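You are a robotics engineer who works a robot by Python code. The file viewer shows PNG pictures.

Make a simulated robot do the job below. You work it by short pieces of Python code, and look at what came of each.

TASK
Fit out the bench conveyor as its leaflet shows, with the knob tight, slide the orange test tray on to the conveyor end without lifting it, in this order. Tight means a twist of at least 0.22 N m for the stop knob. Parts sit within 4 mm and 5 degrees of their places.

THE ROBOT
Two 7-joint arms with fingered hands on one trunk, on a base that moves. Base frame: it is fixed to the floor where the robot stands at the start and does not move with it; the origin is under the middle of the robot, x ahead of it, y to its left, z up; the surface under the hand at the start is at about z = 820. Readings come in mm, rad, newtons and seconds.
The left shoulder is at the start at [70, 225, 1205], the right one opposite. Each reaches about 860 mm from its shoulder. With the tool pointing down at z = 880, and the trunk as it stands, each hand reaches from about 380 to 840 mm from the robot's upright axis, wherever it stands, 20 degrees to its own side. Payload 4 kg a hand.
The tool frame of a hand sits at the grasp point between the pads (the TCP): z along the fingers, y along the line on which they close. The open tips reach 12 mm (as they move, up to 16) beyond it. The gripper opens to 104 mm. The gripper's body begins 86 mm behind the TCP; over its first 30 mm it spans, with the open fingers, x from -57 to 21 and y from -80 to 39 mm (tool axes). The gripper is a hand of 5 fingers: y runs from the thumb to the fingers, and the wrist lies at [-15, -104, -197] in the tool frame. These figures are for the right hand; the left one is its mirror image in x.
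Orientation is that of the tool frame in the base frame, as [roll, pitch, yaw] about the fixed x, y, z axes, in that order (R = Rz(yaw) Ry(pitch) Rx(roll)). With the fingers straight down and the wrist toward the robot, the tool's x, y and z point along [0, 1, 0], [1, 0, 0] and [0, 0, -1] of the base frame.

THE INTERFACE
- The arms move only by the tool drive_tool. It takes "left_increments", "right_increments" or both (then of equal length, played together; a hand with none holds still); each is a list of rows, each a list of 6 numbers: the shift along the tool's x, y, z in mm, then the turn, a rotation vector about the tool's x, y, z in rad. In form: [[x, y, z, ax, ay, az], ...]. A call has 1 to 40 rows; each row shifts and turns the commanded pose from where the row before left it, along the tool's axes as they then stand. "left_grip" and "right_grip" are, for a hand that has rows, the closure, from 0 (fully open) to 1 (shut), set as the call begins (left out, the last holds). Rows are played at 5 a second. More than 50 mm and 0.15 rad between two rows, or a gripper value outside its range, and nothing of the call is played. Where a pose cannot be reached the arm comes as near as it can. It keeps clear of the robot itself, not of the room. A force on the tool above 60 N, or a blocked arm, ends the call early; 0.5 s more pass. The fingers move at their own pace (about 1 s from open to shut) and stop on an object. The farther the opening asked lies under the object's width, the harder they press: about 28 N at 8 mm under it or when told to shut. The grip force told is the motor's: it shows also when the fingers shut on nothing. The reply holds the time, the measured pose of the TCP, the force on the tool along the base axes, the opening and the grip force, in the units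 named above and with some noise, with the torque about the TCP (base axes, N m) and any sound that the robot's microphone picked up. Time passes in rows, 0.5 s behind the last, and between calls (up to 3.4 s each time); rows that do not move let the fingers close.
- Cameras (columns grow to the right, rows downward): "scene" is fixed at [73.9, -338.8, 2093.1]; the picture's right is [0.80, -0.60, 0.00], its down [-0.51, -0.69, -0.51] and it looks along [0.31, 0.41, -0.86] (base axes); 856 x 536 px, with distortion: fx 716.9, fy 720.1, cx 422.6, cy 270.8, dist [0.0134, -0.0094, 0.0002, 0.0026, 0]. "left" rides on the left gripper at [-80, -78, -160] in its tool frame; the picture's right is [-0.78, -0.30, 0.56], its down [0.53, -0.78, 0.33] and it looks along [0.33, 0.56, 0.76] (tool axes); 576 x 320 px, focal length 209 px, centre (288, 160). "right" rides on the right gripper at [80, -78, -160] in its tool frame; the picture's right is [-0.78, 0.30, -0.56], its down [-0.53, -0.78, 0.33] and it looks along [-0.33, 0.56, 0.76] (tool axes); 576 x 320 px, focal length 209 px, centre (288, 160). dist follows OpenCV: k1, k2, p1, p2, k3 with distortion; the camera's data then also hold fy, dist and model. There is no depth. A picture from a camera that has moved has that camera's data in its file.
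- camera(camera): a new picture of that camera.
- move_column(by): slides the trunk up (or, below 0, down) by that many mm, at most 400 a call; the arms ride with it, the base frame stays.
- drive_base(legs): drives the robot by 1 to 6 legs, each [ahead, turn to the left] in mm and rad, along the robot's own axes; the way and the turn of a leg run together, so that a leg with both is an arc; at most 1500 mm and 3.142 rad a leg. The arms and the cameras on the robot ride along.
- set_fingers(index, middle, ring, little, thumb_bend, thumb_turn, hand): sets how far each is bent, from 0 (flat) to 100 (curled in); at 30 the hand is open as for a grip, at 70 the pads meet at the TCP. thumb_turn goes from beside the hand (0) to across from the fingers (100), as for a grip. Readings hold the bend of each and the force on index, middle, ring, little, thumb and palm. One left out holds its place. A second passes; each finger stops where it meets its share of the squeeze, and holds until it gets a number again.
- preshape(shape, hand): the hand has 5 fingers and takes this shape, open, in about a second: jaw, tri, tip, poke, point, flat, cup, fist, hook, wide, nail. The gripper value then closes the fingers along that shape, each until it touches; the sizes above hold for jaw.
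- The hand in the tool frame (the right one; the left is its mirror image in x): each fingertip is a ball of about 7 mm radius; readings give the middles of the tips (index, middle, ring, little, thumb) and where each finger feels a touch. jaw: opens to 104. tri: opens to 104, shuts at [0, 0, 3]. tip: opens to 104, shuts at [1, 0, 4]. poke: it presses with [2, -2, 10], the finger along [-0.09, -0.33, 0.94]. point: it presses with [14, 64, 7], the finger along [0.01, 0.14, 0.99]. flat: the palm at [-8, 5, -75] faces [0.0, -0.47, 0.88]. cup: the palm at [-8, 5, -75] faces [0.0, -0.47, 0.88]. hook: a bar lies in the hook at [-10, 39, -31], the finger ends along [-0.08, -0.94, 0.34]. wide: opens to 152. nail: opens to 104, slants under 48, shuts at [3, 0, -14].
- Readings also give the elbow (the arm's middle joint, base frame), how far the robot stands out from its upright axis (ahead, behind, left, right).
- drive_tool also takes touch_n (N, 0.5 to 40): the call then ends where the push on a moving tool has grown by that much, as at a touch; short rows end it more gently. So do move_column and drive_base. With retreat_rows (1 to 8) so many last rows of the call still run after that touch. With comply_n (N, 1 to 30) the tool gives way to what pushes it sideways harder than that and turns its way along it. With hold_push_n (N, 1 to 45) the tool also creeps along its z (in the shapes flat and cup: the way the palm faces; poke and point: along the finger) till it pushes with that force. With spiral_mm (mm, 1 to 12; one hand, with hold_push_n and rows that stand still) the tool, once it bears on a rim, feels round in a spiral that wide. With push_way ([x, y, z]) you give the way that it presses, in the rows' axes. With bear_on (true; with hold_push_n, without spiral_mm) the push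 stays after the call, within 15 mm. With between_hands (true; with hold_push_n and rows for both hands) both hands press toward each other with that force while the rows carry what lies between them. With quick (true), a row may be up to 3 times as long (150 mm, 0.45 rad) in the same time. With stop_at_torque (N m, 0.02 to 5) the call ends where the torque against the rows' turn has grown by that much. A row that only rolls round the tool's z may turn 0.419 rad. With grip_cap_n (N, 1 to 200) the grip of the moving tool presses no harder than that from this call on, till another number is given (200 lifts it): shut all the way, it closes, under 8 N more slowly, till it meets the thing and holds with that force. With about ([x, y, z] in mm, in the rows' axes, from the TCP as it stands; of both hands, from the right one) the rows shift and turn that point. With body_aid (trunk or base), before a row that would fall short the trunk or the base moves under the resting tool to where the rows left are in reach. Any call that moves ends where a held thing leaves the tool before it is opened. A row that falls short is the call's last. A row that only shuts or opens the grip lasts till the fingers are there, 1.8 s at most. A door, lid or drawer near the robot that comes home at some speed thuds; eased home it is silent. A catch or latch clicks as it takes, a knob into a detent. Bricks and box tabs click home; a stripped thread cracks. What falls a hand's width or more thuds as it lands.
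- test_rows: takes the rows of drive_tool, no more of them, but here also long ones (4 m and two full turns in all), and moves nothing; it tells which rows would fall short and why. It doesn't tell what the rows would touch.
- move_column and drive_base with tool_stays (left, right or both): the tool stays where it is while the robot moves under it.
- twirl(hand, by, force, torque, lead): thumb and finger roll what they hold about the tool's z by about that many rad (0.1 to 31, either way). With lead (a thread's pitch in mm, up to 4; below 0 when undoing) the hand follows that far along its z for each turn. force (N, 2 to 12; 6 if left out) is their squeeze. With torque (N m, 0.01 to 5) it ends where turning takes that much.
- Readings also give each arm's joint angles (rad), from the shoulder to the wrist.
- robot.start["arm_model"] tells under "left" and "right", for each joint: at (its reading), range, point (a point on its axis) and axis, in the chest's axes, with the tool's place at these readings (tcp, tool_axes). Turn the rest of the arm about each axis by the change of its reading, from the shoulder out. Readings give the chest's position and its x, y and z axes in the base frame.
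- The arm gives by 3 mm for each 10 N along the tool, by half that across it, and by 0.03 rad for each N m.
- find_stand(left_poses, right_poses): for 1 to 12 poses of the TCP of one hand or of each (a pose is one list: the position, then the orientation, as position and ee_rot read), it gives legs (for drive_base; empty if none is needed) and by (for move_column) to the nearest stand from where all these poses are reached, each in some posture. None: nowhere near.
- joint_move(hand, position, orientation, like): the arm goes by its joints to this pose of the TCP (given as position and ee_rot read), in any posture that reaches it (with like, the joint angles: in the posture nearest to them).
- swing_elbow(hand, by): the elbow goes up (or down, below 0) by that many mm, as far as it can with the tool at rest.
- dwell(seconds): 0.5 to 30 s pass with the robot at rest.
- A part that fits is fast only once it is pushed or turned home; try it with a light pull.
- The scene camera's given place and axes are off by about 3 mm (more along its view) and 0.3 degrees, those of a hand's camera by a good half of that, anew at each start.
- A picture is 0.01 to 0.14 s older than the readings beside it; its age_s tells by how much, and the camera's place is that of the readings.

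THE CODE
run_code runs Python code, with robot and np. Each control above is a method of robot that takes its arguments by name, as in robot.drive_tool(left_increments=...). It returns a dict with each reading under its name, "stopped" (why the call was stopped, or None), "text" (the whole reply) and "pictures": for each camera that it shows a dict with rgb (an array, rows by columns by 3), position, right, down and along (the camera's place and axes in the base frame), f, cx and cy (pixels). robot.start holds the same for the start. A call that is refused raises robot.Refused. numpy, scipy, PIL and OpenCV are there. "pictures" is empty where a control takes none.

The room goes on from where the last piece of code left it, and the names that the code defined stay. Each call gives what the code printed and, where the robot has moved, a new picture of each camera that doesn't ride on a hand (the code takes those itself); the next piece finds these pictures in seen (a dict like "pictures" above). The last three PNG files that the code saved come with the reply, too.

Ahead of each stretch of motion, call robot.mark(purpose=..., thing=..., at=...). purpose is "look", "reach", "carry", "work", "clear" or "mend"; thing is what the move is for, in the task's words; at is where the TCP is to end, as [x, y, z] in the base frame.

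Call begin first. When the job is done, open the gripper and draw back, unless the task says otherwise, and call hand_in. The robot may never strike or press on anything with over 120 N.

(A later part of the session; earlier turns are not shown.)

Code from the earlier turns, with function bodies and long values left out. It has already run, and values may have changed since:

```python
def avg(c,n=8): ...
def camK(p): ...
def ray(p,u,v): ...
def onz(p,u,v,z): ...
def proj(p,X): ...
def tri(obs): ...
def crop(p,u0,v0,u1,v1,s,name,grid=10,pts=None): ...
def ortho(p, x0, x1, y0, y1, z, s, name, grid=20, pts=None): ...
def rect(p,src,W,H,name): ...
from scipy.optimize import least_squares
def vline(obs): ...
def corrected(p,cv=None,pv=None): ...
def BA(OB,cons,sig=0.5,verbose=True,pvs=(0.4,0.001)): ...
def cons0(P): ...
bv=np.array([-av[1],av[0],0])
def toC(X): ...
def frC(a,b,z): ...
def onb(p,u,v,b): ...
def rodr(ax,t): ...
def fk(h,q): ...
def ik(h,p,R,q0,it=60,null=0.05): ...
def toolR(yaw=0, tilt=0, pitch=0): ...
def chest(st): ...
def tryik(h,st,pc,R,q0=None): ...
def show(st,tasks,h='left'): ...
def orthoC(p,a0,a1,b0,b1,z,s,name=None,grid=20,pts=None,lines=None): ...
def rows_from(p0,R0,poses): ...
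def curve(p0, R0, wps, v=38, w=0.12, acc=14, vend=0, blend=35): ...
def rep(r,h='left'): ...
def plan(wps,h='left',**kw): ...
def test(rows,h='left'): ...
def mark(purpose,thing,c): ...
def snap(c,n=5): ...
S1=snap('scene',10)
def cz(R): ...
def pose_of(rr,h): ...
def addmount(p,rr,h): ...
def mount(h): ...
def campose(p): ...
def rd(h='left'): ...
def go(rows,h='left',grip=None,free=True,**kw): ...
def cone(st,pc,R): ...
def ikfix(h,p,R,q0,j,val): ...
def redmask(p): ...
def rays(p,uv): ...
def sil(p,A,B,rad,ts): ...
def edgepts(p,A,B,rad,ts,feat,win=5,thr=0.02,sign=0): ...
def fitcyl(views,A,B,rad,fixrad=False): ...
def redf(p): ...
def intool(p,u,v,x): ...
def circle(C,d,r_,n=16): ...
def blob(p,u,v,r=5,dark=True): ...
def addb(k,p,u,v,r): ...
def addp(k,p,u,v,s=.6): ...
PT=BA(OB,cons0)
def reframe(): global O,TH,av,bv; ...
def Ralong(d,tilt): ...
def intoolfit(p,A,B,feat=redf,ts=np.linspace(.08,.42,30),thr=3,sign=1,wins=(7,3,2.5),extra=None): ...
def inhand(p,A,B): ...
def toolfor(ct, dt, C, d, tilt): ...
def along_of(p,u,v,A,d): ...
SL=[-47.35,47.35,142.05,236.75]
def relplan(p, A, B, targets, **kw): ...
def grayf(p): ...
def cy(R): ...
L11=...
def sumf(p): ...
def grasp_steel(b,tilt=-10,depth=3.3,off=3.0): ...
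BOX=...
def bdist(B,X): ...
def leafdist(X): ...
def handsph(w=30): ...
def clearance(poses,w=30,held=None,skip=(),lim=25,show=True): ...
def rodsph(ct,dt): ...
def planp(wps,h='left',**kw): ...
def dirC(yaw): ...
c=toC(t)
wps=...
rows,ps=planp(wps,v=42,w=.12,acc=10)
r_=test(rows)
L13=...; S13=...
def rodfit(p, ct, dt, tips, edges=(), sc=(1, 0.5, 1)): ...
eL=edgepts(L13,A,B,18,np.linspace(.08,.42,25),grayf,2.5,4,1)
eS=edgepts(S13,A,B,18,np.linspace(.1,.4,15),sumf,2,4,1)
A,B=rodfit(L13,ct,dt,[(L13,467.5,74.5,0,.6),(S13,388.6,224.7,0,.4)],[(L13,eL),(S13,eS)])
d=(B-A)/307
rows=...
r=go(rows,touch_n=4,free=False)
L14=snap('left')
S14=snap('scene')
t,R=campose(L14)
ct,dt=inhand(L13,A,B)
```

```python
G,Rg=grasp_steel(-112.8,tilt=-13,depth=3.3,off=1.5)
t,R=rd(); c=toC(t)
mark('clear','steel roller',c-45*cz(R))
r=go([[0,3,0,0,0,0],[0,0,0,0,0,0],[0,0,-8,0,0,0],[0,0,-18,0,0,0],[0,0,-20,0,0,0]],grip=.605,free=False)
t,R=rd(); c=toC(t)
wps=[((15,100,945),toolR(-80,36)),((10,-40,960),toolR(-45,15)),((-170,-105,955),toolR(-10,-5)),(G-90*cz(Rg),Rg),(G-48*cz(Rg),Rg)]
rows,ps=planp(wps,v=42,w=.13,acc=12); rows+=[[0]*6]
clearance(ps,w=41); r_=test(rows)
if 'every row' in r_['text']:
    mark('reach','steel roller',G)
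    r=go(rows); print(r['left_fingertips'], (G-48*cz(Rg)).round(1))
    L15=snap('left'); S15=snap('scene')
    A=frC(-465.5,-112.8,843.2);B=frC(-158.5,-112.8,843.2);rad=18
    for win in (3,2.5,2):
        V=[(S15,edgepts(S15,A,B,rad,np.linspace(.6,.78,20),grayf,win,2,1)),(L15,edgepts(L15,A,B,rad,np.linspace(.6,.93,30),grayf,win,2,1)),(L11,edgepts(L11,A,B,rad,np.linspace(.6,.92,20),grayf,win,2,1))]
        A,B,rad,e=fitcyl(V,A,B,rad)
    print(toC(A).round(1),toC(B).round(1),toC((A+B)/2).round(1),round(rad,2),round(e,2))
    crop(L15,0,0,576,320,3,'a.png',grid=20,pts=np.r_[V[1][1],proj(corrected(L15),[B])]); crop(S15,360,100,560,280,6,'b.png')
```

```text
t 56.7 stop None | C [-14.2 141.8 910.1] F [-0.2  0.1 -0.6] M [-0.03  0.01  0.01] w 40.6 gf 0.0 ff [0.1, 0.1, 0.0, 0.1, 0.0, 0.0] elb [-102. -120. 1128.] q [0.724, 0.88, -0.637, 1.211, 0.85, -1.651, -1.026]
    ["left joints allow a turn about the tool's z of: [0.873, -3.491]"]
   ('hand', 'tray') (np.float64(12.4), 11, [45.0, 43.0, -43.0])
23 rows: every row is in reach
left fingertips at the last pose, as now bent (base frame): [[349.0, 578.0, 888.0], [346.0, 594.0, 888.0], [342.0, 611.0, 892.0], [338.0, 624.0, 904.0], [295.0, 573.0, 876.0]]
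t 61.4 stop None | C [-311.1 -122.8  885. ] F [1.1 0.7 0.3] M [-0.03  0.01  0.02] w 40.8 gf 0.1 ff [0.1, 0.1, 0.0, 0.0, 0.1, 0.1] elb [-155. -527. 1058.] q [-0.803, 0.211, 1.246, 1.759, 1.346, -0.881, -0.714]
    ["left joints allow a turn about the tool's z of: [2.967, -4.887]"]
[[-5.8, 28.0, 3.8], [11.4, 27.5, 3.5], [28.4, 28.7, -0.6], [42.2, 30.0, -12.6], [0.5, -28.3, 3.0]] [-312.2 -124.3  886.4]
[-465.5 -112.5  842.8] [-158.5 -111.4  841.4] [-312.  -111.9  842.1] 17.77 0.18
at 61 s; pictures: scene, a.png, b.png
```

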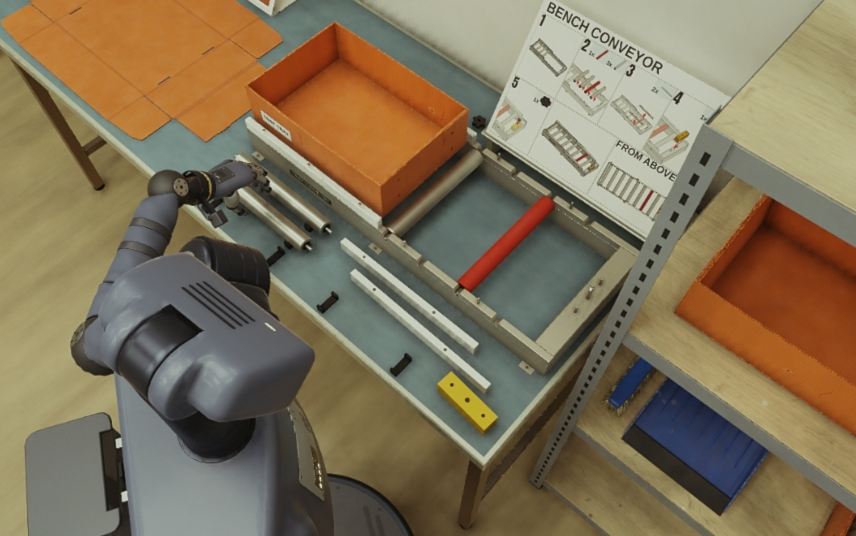

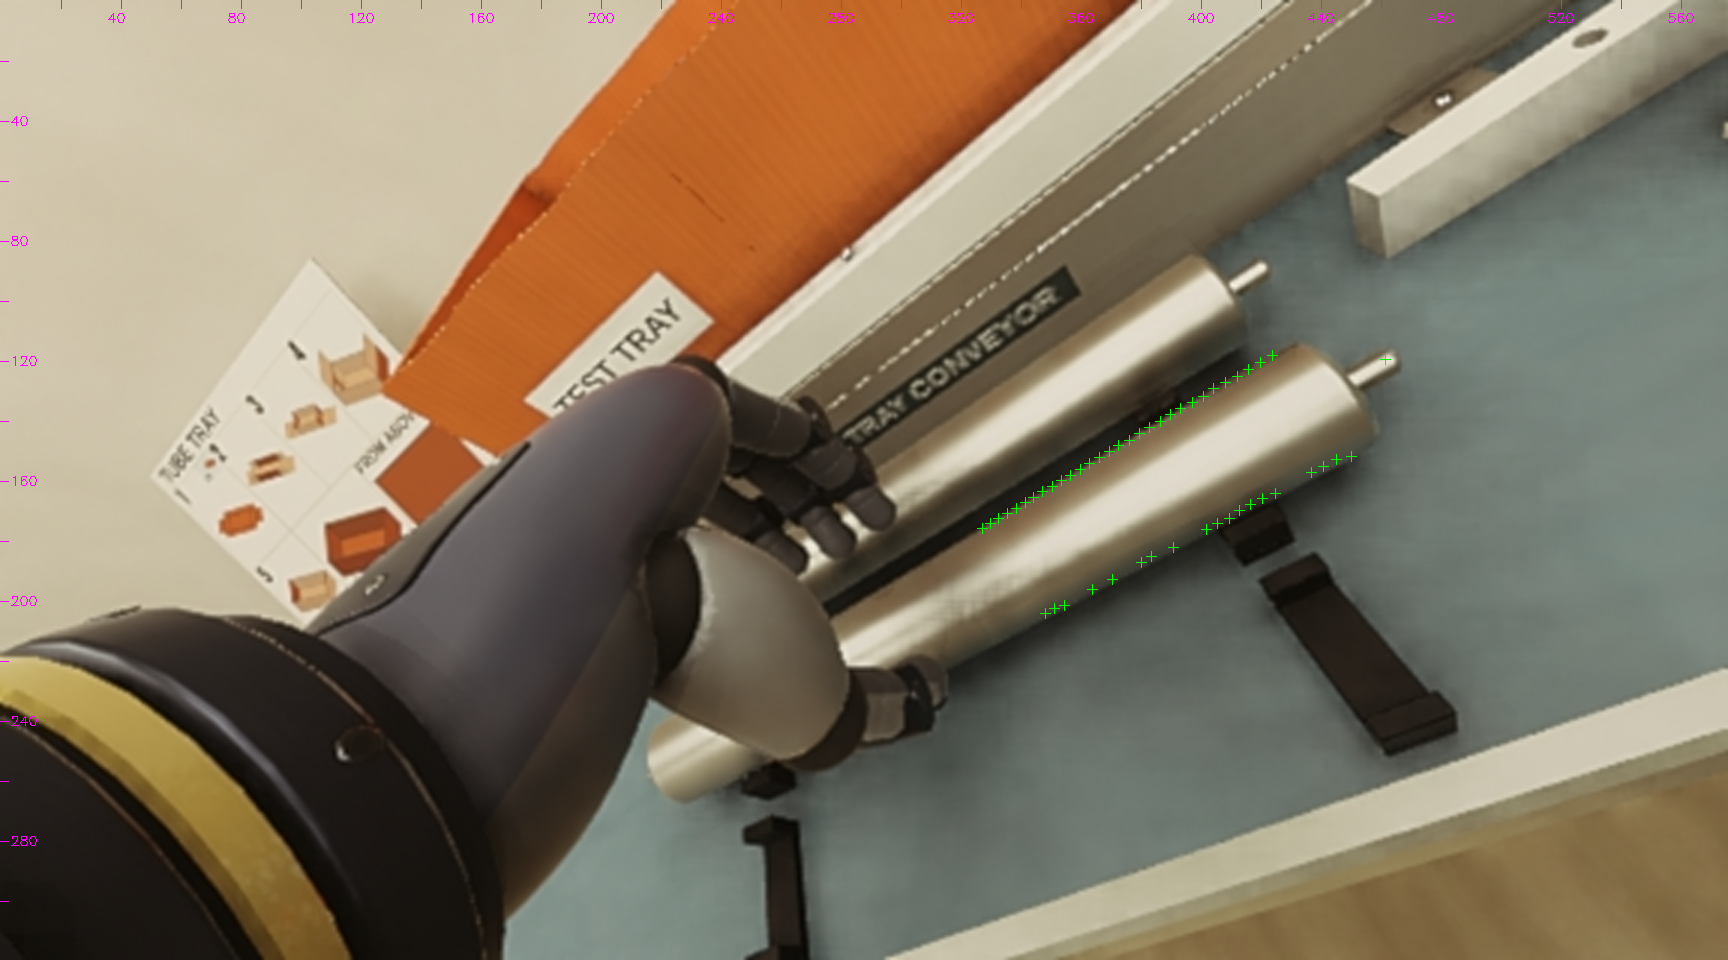

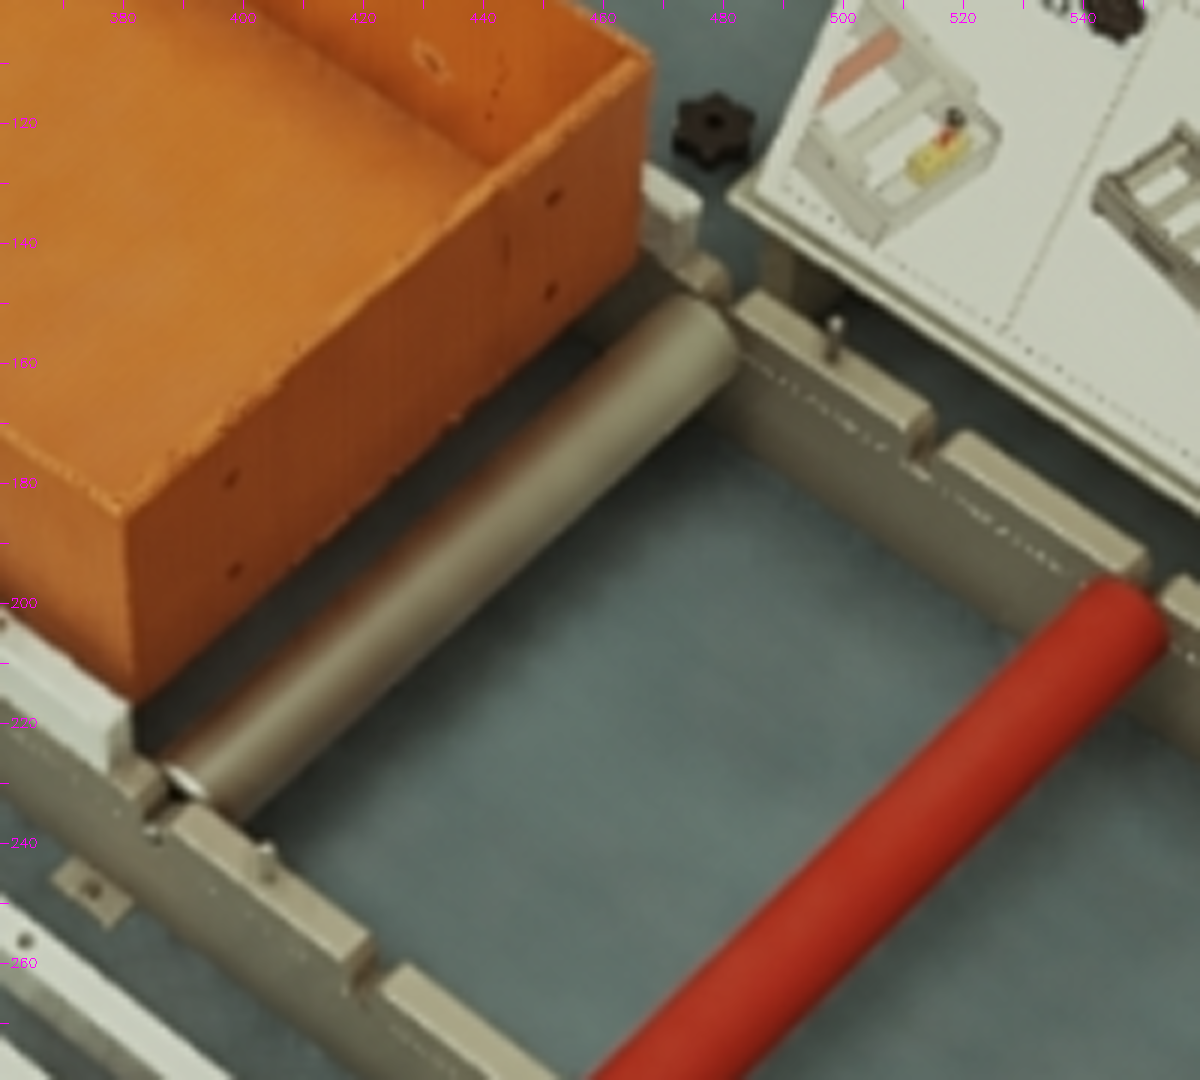

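```python
G,Rg=grasp_steel(-112.2,tilt=-13,depth=3.3,off=1.3); G[0]=-311.7
rows=plan([(G-28*cz(Rg),Rg),(G,Rg)],v=14,acc=7,blend=8)+[[0]*6]
r=go(rows); t,R=rd()
x=R.T@(frC(-311.7,-112.2,843)-t); print('roller in tool',x.round(1))
if x[2]<0 and abs(r['left_force'][2])<10:
    r=go([[0]*6],grip=1.0,free=False); print(r['left_fingertips']); t,R=rd()
    ct=R.T@(frC(-311.7,-112.2,843)-t); print('roller in tool',ct.round(1))
```

```text
t 62.9 stop None | C [-312.7 -114.6  841.4] F [-0.3 -1.1  0.3] M [ 0.03  0.05 -0.02] w 40.8 gf 0.1 ff [0.0, 0.6, 0.1, 0.0, 0.0, 0.0] elb [-148. -513. 1040.] q [-0.733, 0.218, 1.189, 1.639, 1.347, -0.826, -0.82]
    ["left joints allow a turn about the tool's z of: [2.793, -4.887]"]
roller in tool [-1.   2.7 -0.6]
t 64.2 stop None | C [-313.  -114.1  839.7] F [ 0.1  1.6 -0.1] M [-0.04  0.09 -0.19] w 27.7 gf 28.5 ff [13.0, 7.7, 3.9, 2.4, 26.5, 0.0] elb [-149. -512. 1039.] q [-0.733, 0.22, 1.185, 1.635, 1.347, -0.826, -0.826]
    ["left joints allow a turn about the tool's z of: [2.793, -4.887]"]
[[-5.5, 22.8, 4.2], [10.4, 22.8, 3.2], [28.2, 24.3, 0.4], [42.7, 22.3, -12.7], [-0.6, -19.3, 2.7]]
roller in tool [-1.7  2.7 -2.4]
at 64 s; pictures: scene
```

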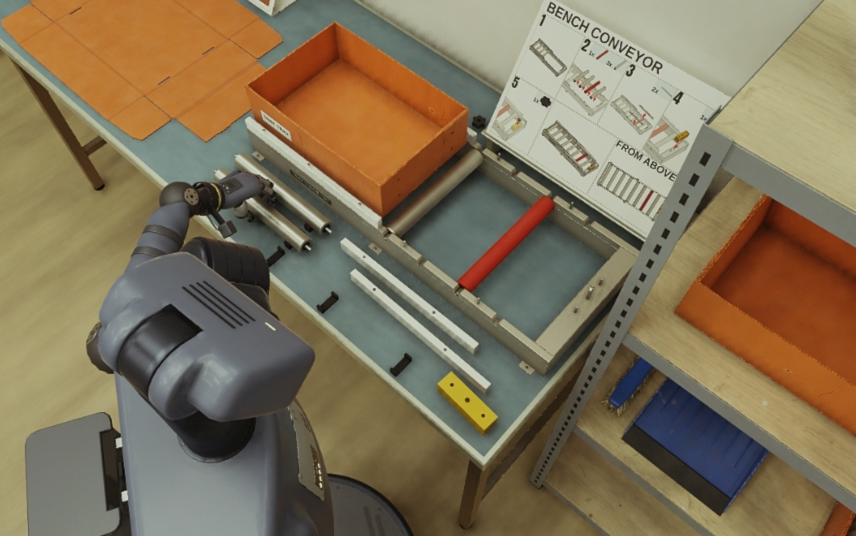

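```python
BOX['s1']=(-65,-29,8,287,859,895)
ct=np.array([-0.5,1.8,-2.6]); dt=np.array([.998,-.02,.055]); dt/=np.linalg.norm(dt)
t,R=rd(); c=toC(t)
wps=[(c+[0,-2,48],R)]+[toolfor(ct,dt,C,dirC(y),tl) for C,y,tl in [((-230,-105,950),-1,-2),((-60,-88,955),-3,15),((102,-48,955),-19,22),((90,70,952),-64,22),((52,144,942),-89,20),((SL[1],147,924),-90,20)]]
rows,ps=planp(wps,v=42,w=.12,acc=10); rows+=[[0]*6]
clearance(ps[2:],held=rodsph(ct,dt)); r_=test(rows)
if 'every row' in r_['text']:
    mark('carry','steel roller',(SL[1],147.6,877))
    r=go(rows,free=False); print(r['left_fingertips'],wps[-1][0].round(1))
    L16=snap('left'); S16=snap('scene'); t,R=campose(L16)
    A,B=t+R@(ct-153.5*dt),t+R@(ct+153.5*dt)
    crop(L16,190,30,500,290,5,'a.png',pts=proj(corrected(L16),[A])); crop(S16,400,150,540,280,9,'b.png',pts=proj(corrected(S16),[A,B]))
```

```text
('held', 'nstrip') (np.float64(20.6), 10, [124.0, -1.0, 4.0])
   ('held', 'nrail') (np.float64(16.9), 24, [-125.0, 4.0, -9.0])
   ('held', 'frail') (np.float64(17.3), 24, [124.0, -1.0, 4.0])
   ('held', 'leaf') (np.float64(18.1), 24, [149.0, -1.0, 6.0])
28 rows: every row is in reach
left fingertips at the last pose, as now bent (base frame): [[657.0, 262.0, 911.0], [674.0, 265.0, 912.0], [691.0, 265.0, 916.0], [705.0, 265.0, 928.0], [656.0, 302.0, 927.0]]
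t 70.0 stop None | C [ 45.2 149.2 922.6] F [-1.4  0.1 -3.4] M [-0.04 -0.01  0.  ] w 26.3 gf 27.6 ff [13.9, 7.5, 4.8, 1.8, 26.9, 0.0] elb [-108. -127. 1116.] q [0.641, 0.862, -0.351, 1.192, 1.155, -1.546, -1.141]
    ["left joints allow a turn about the tool's z of: [1.047, -4.014]"]
[[-5.5, 22.8, 4.2], [10.4, 22.8, 3.2], [26.9, 23.5, 0.5], [42.3, 21.3, -12.7], [-0.6, -19.3, 2.7]] [ 44.8 147.7 922.2]
at 70 s; pictures: scene, a.png, b.png
```

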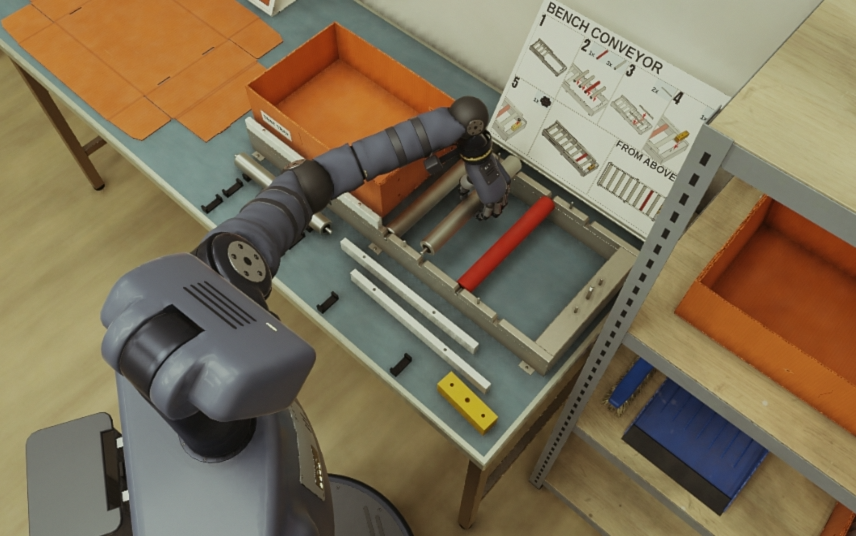

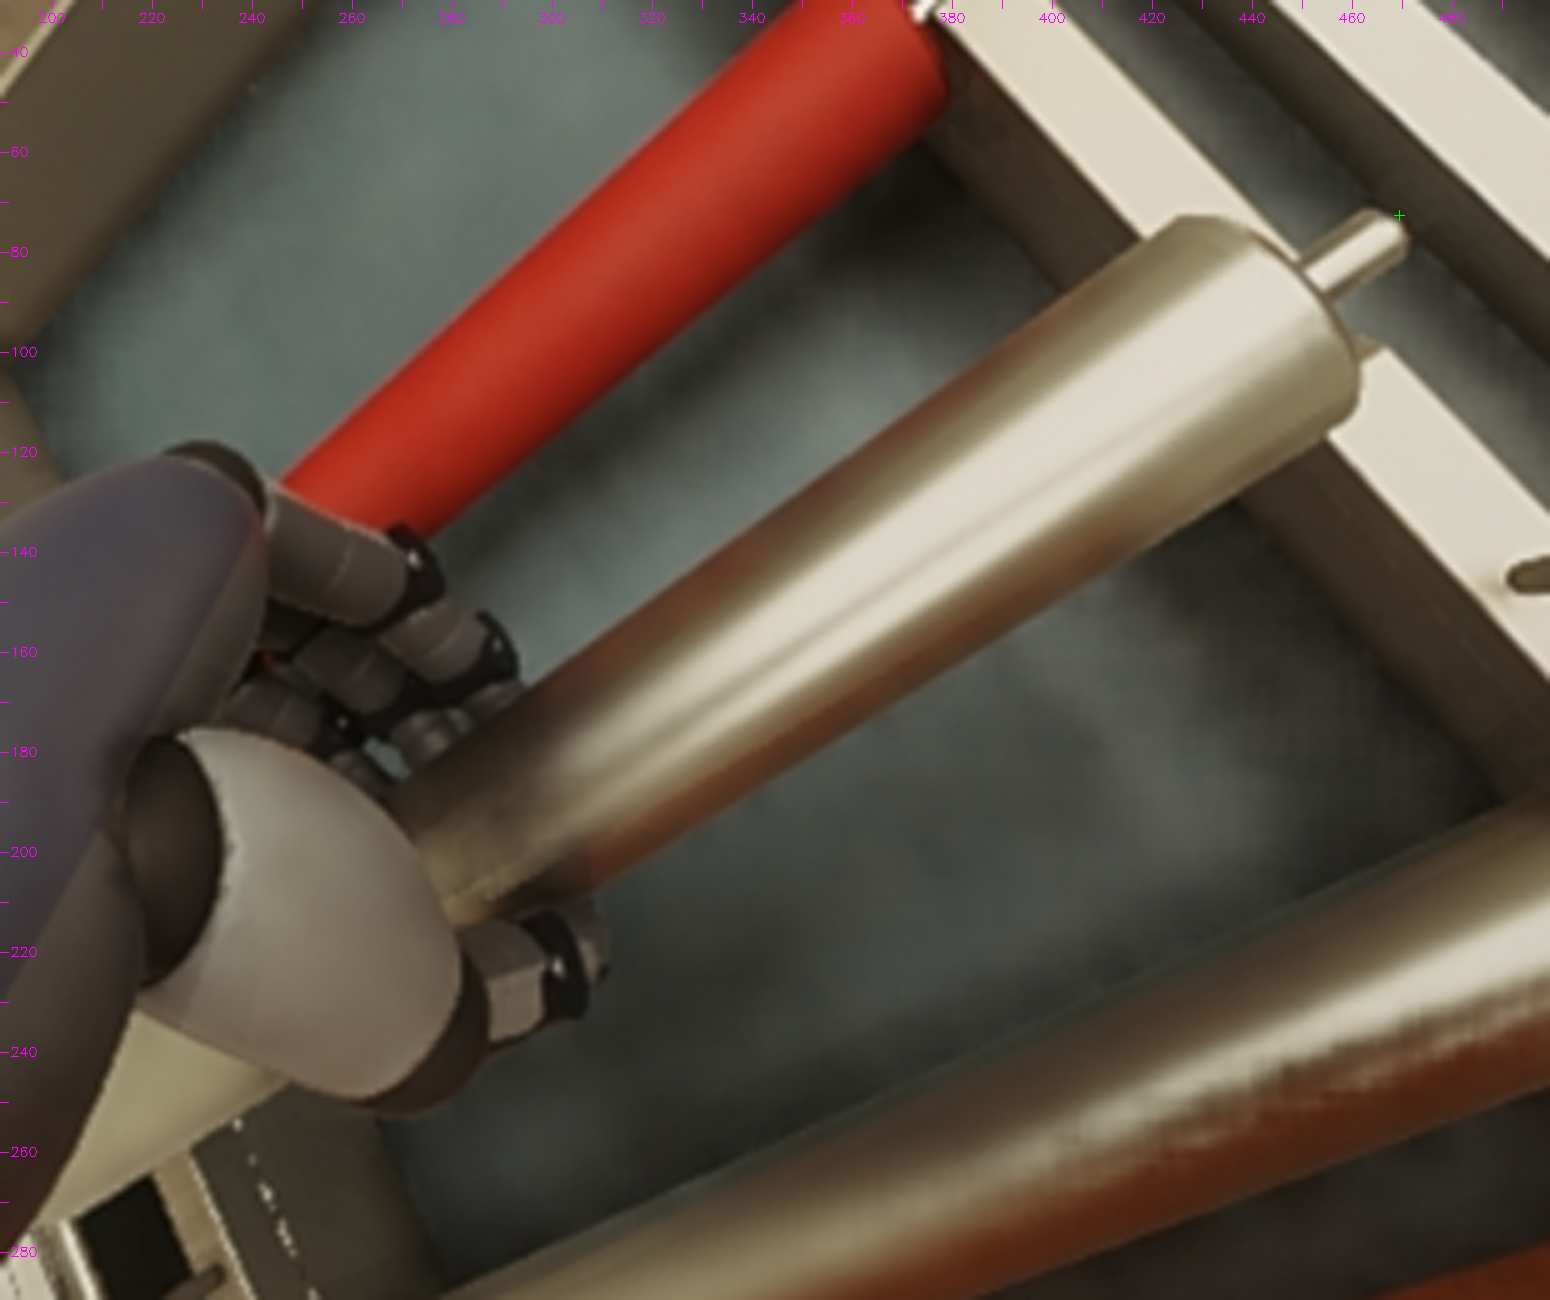

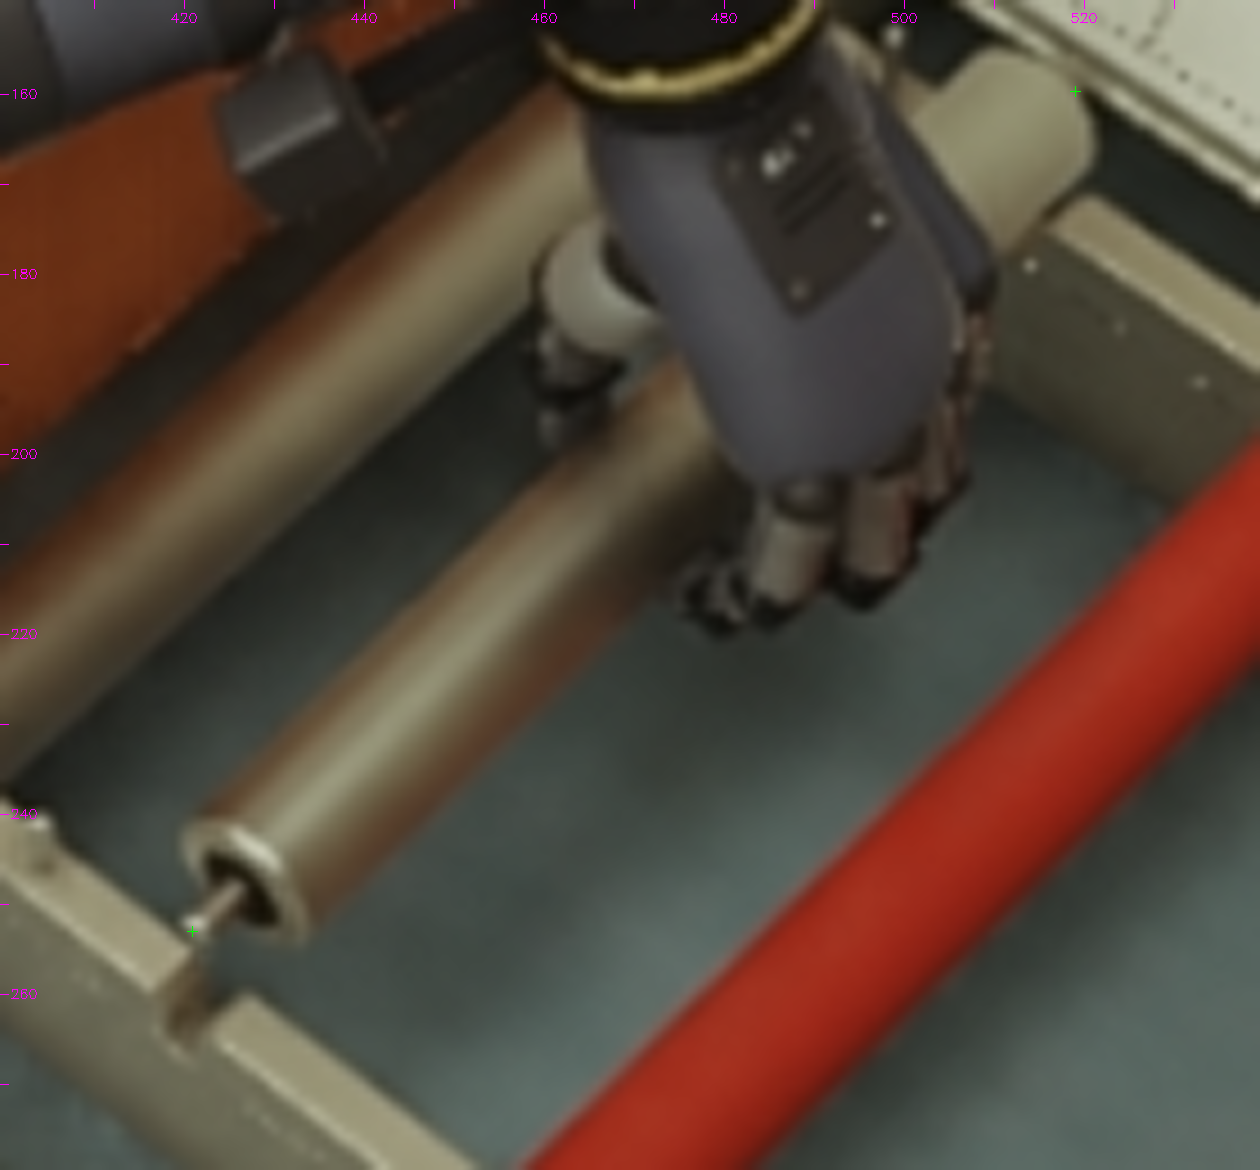

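```python
tips=[(L16,466.5,75.6,0,.6),(S16,421.2,252.6,0,.4)]
A,B=rodfit(L16,ct,dt,tips)
eL=edgepts(L16,A,B,18,np.linspace(.08,.42,25),grayf,2.5,3,1); eS=edgepts(S16,A,B,18,np.r_[np.linspace(.1,.4,12),np.linspace(.86,.92,6)],grayf,2,3,1)
A,B=rodfit(L16,ct,dt,tips,[(L16,eL),(S16,eS)])
def lower(L,A,B,a):
    rows=relplan(L,A,B,[((a,147.7,909),bv),((a,147.7,874),bv)],v=5,w=.02,acc=4,vend=3,blend=4)
    r=go(rows,touch_n=4,free=False); t,R=rd(); ct,dt=inhand(L,A,B)
    print('pred',toC(t+R@(ct-153.5*dt)).round(1),toC(t+R@(ct+153.5*dt)).round(1)); return r
if abs(toC(A)[0]-SL[1])<6 and abs(toC(B)[0]-SL[1])<8:
    r=lower(L16,A,B,SL[1])
    L17=snap('left'); S17=snap('scene'); crop(L17,0,0,576,320,3,'a.png',grid=20); crop(S17,370,120,570,300,6,'b.png')
```

```text
ends [ 49.1  -3.4 922.5] [ 47.9 303.6 923.4] in tool [ 1.1  1.8 -2.6] [ 0.999 -0.02   0.046] res [ 0.2 -0.   0.1  0.3] cost 0.9
ends [ 48.9  -3.4 922.7] [ 47.5 303.6 922.3] in tool [ 1.1  1.7 -2. ] [ 0.999 -0.019  0.05 ] res [ 0.6  0.3  0.  -0. ] cost 2.9
t 72.6 stop None | C [ 44.6 146.5 873.8] F [ 0.7  0.9 -2.9] M [-0.11  0.03 -0.07] w 26.2 gf 27.8 ff [12.4, 8.0, 5.0, 2.0, 25.9, 0.0] elb [-101. -136. 1101.] q [0.59, 0.824, -0.36, 1.117, 1.14, -1.449, -1.211]
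    ["left joints allow a turn about the tool's z of: [0.873, -3.84]"]
pred [ 46.4  -5.7 874.8] [ 48.2 301.3 875.1]
at 73 s; pictures: scene, a.png, b.png
```

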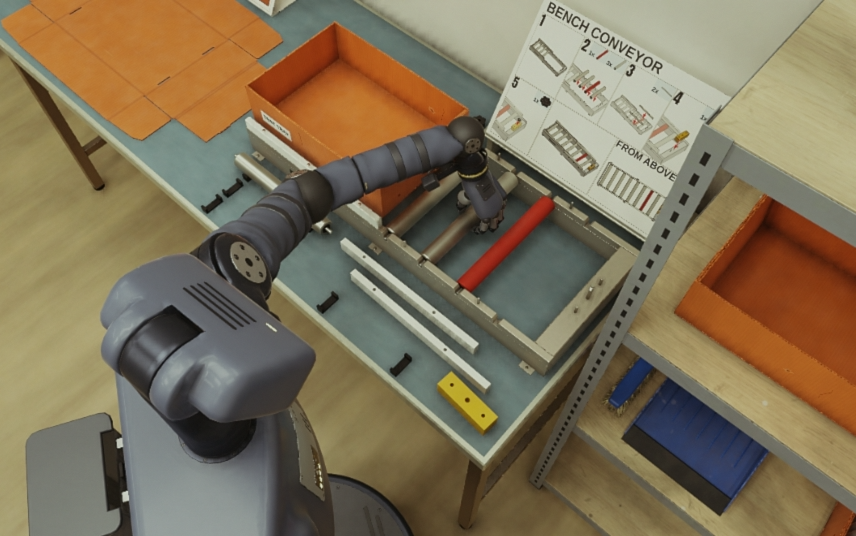

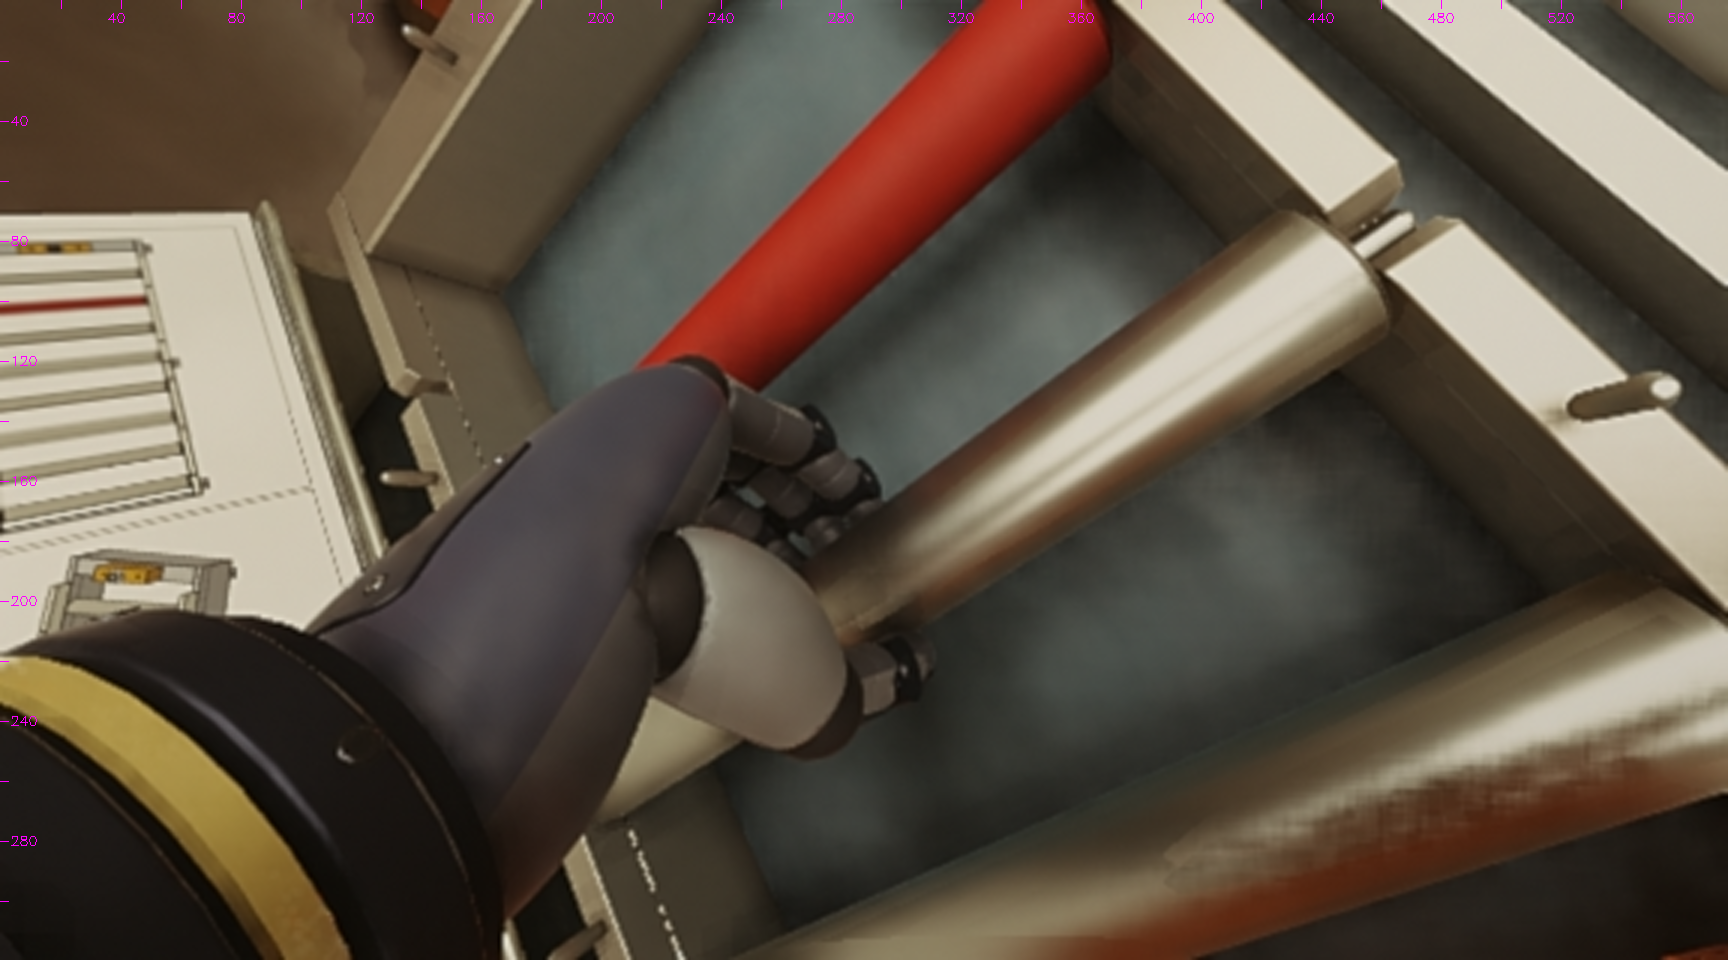

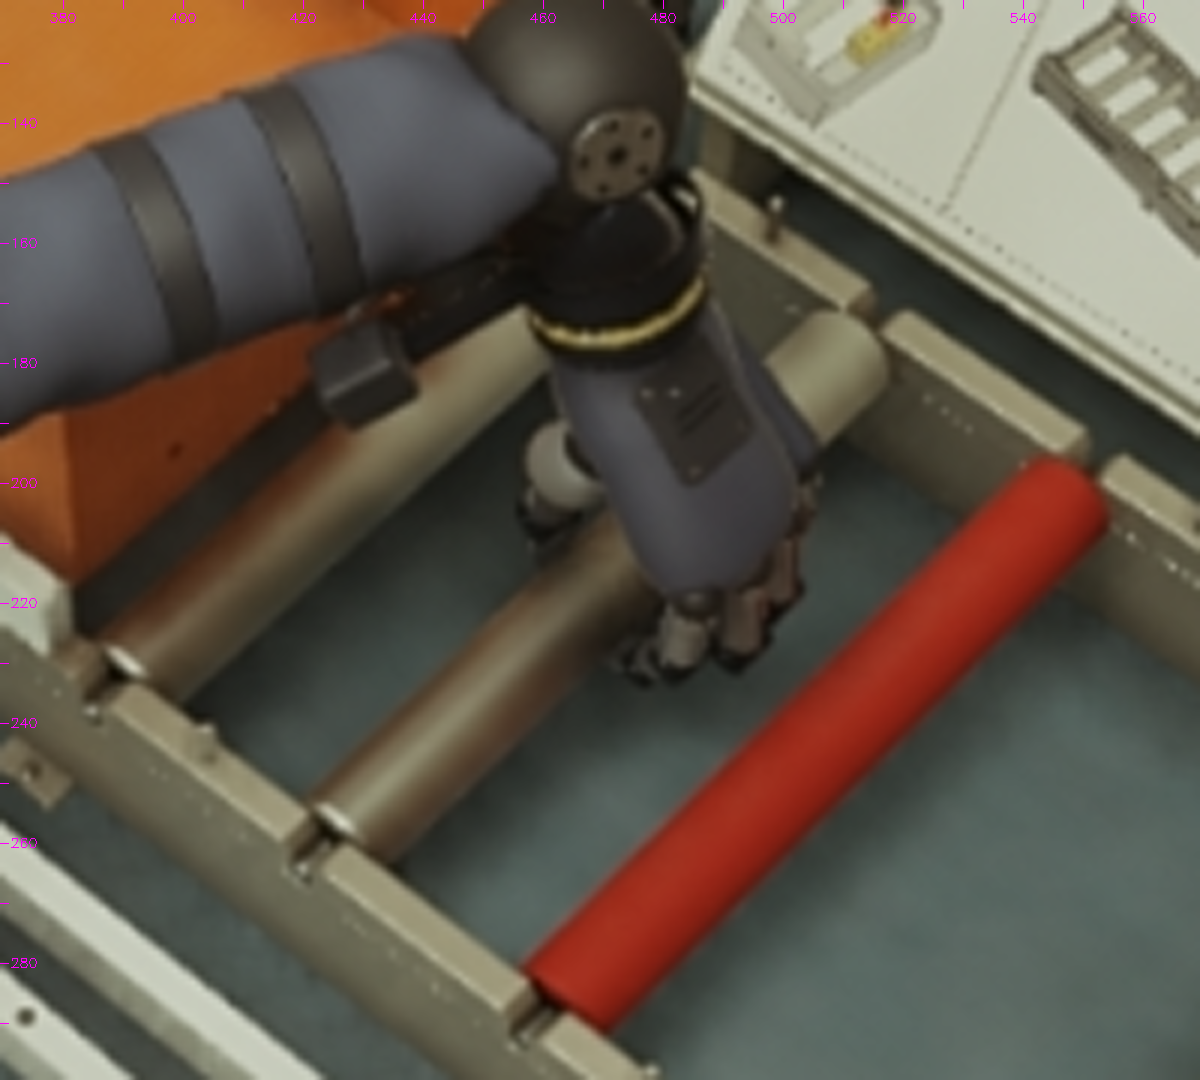

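```python
BOX['s2']=(29,65,8,287,859,895)
G,Rg=grasp_steel(-54.8,tilt=-14,depth=3.8,off=1.3); G[0]=-311.7
print('grasp clearance'); clearance([(frC(*G),Rg)],w=41)
t,R=rd(); c=toC(t)
mark('clear','steel roller',c-45*cz(R))
r=go([[0,1,0,0,0,0],[0,0,-6,0,0,0],[0,0,-18,0,0,0],[0,0,-26,0,0,0]],grip=.605,free=False)
t,R=rd(); c=toC(t)
wps=[((55,95,950),toolR(-78,18)),((15,-50,960),toolR(-42,12)),((-160,-88,958),toolR(-8,-6)),(G-95*cz(Rg),Rg),(G-48*cz(Rg),Rg)]
rows,ps=planp(wps,v=42,w=.13,acc=12); rows+=[[0]*6]
o=clearance(ps,w=41); r_=test(rows)
if 'every row' in r_['text'] and min([v[0] for v in o.values()]+[99])>6:
    mark('reach','steel roller',G)
    r=go(rows); print(r['left_fingertips'], (G-48*cz(Rg)).round(1))
    L18=snap('left'); S18=snap('scene')
    A=frC(-465.5,-54.8,843.2);B=frC(-158.5,-54.8,843.2);rad=18
    for win in (3,2.5,2):
        V=[(S1,edgepts(S1,A,B,rad,np.linspace(.4,.78,20),grayf,win,2,1)),(L18,edgepts(L18,A,B,rad,np.linspace(.6,.93,30),grayf,win,2,1)),(L15,edgepts(L15,A,B,rad,np.linspace(.6,.92,20),grayf,win,2,1))]
        A,B,rad,e=fitcyl(V,A,B,rad)
    print(toC(A).round(1),toC(B).round(1),toC((A+B)/2).round(1),round(rad,2),round(e,2))
    crop(L18,0,0,576,320,3,'a.png',grid=20,pts=np.r_[V[1][1],proj(corrected(L18),[B,frC(-158.5,-54.8,843.2)])])
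```

```text
grasp clearance
   ('hand', 'nstrip') (np.float64(4.8), 0, [-10.0, 43.0, -33.0])
   ('hand', 'nrail') (np.float64(4.8), 0, [-10.0, 43.0, -33.0])
   ('hand', 'table') (np.float64(2.1), 0, [0.0, -28.0, 3.0])
t 74.0 stop None | C [ 61.2 146.4 921.9] F [ 0.2 -1.3  0.5] M [-0.02  0.01  0.04] w 41.5 gf 0.0 ff [0.0, 0.0, 0.0, 0.0, 0.0, 0.1] elb [-100. -129. 1109.] q [0.641, 0.84, -0.358, 1.216, 1.141, -1.541, -1.115]
    ["left joints allow a turn about the tool's z of: [1.047, -4.014]"]
note: reading/camera differ [1.9 1.4 1.1]
note: reading/camera differ [1.9 1.4 1.1]
   ('hand', 's2') (np.float64(19.4), 0, [-6.0, 28.0, 4.0])
   ('hand', 'tray') (np.float64(14.6), 10, [45.0, 43.0, -43.0])
   ('hand', 'nstrip') (np.float64(17.0), 20, [-7.0, 36.0, -7.0])
   ('hand', 'nrail') (np.float64(18.7), 20, [-7.0, 36.0, -7.0])
22 rows: every row is in reach
left fingertips at the last pose, as now bent (base frame): [[406.0, 590.0, 891.0], [402.0, 606.0, 891.0], [398.0, 622.0, 895.0], [394.0, 636.0, 907.0], [350.0, 584.0, 878.0]]
t 78.8 stop None | C [-312.9  -67.5  886.9] F [ 0.3 -0.7  0.9] M [0.01 0.05 0.  ] w 41.3 gf 0.0 ff [0.0, 0.1, 0.0, 0.0, 0.0, 0.1] elb [-175. -485. 1048.] q [-0.724, 0.33, 1.197, 1.693, 1.255, -0.862, -0.628]
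    ["left joints allow a turn about the tool's z of: [2.793, -4.712]"]
[[-6.3, 27.3, 4.1], [11.7, 28.6, 4.2], [27.3, 27.6, 0.6], [42.3, 30.0, -12.2], [0.4, -29.1, 3.0]] [-311.7  -66.8  885.8]
[-465.7  -65.8  854.2] [-159.  -39.  826.] [-312.4  -52.4  840.1] 18.82 0.31
at 79 s; pictures: scene, a.png
```

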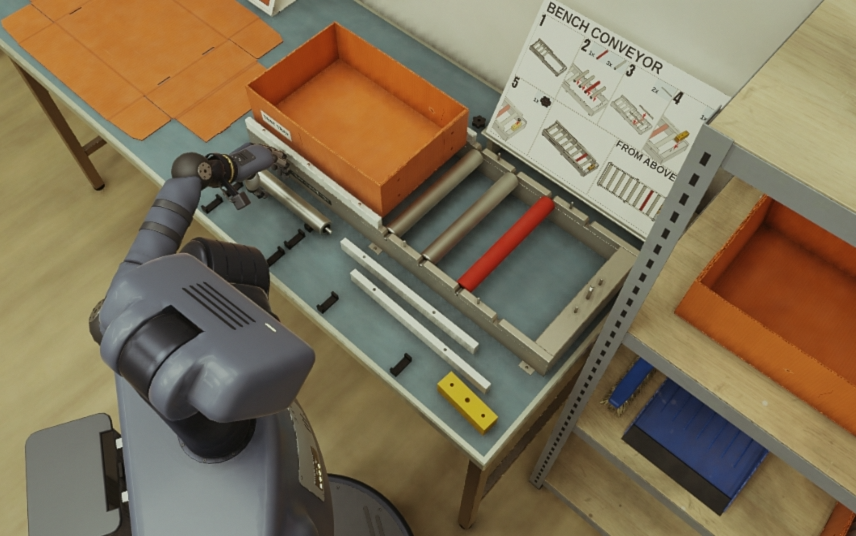

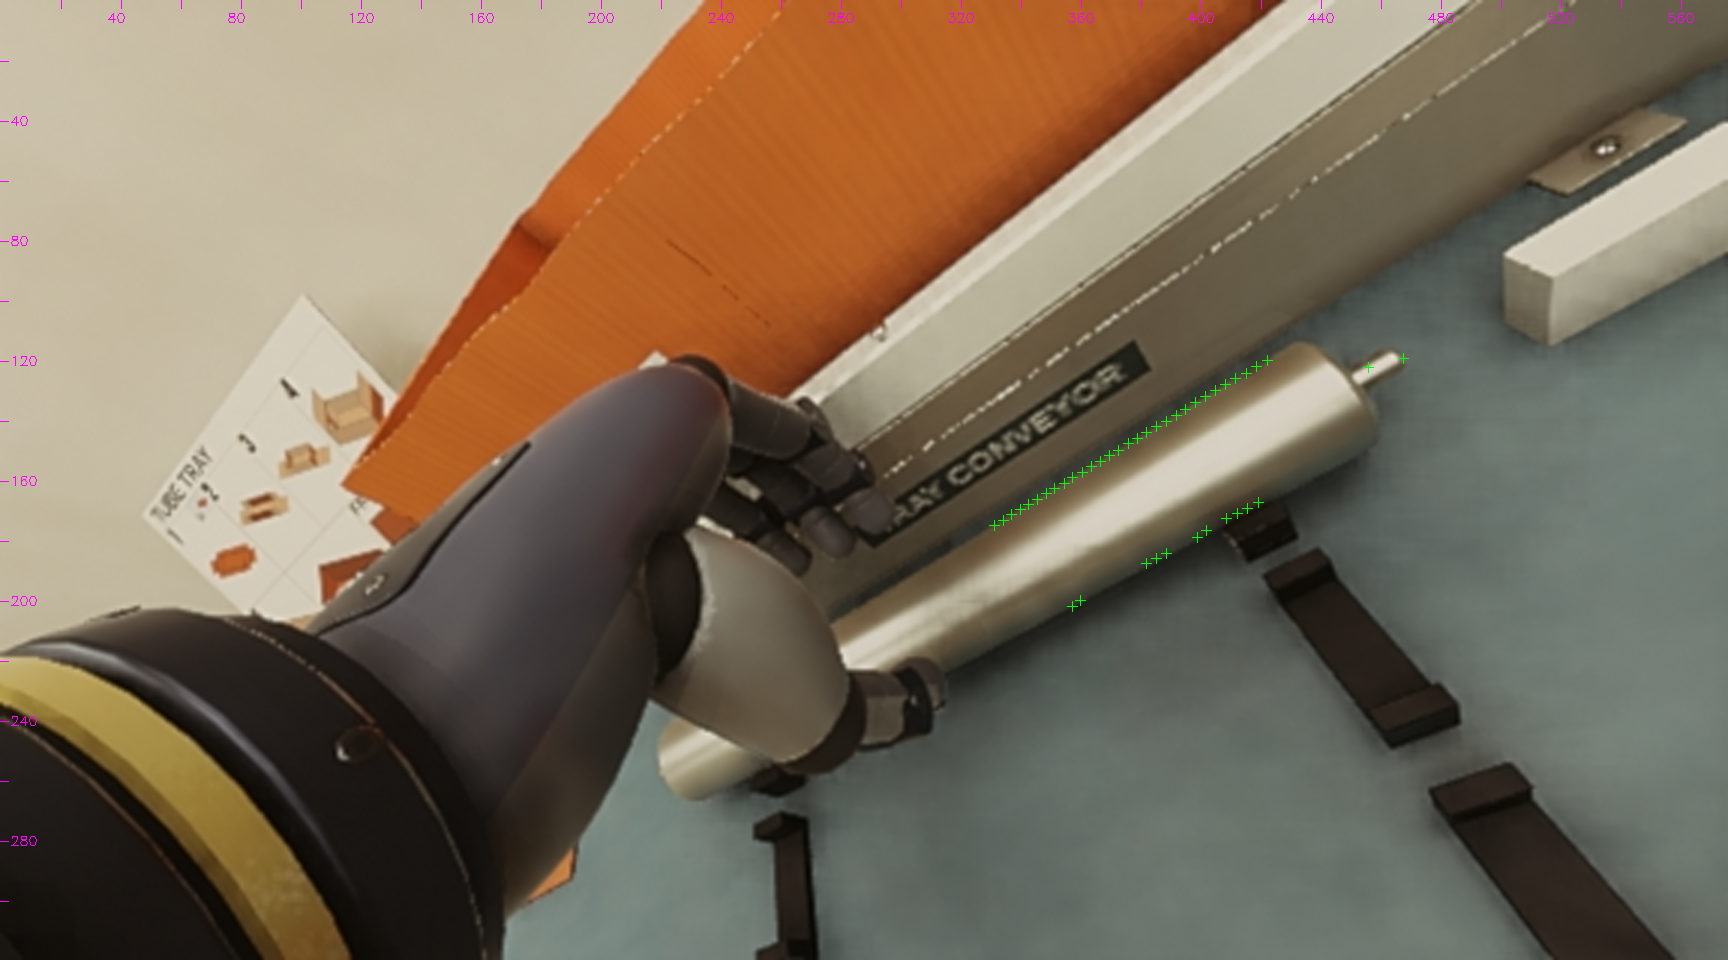

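```python
G,Rg=grasp_steel(-54.8,tilt=-14,depth=3.6,off=1.0); G[0]=-312.6
rows=plan([(G-28*cz(Rg),Rg),(G,Rg)],v=14,acc=7,blend=8)+[[0]*6]
r=go(rows); t,R=rd()
x=R.T@(frC(-312.6,-54.8,843)-t); print('roller in tool',x.round(1))
if x[2]<0 and abs(r['left_force'][2])<10:
    r=go([[0]*6],grip=1.0,free=False); print(r['left_fingertips']); t,R=rd()
    ct=R.T@(frC(-312.6,-54.8,843)-t); print('roller in tool',ct.round(1))
    L19=snap('left'); crop(L19,190,30,500,290,4,'a.png',pts=proj(corrected(L19),[Y for Y,n in sil(corrected(L19),frC(-466,-54.8,843),frC(-159,-54.8,843),17.75,np.linspace(.55,.94,10))]))
```

```text
t 80.3 stop None | C [-311.5  -55.5  840.5] F [-0.1  0.9  0. ] M [-0.02  0.   -0.02] w 41.3 gf 0.0 ff [0.0, 0.0, 0.0, 0.0, 0.1, 0.1] elb [-166. -466. 1032.] q [-0.648, 0.335, 1.127, 1.557, 1.276, -0.792, -0.745]
    ["left joints allow a turn about the tool's z of: [2.793, -4.538]"]
roller in tool [ 1.   0.9 -2.1]
t 81.6 stop None | C [-311.4  -55.2  840.1] F [ 0.9  1.8 -0.2] M [-0.    0.04 -0.17] w 26.6 gf 28.1 ff [13.5, 8.2, 2.4, 2.8, 25.0, 0.0] elb [-166. -466. 1032.] q [-0.648, 0.335, 1.127, 1.557, 1.278, -0.792, -0.752]
    ["left joints allow a turn about the tool's z of: [2.793, -4.538]"]
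[[-4.8, 21.7, 4.5], [10.9, 23.4, 4.6], [28.1, 23.6, -0.2], [41.9, 21.7, -11.5], [-0.3, -21.2, 2.9]]
roller in tool [ 1.1  0.7 -2.6]
at 82 s; pictures: scene, a.png
```

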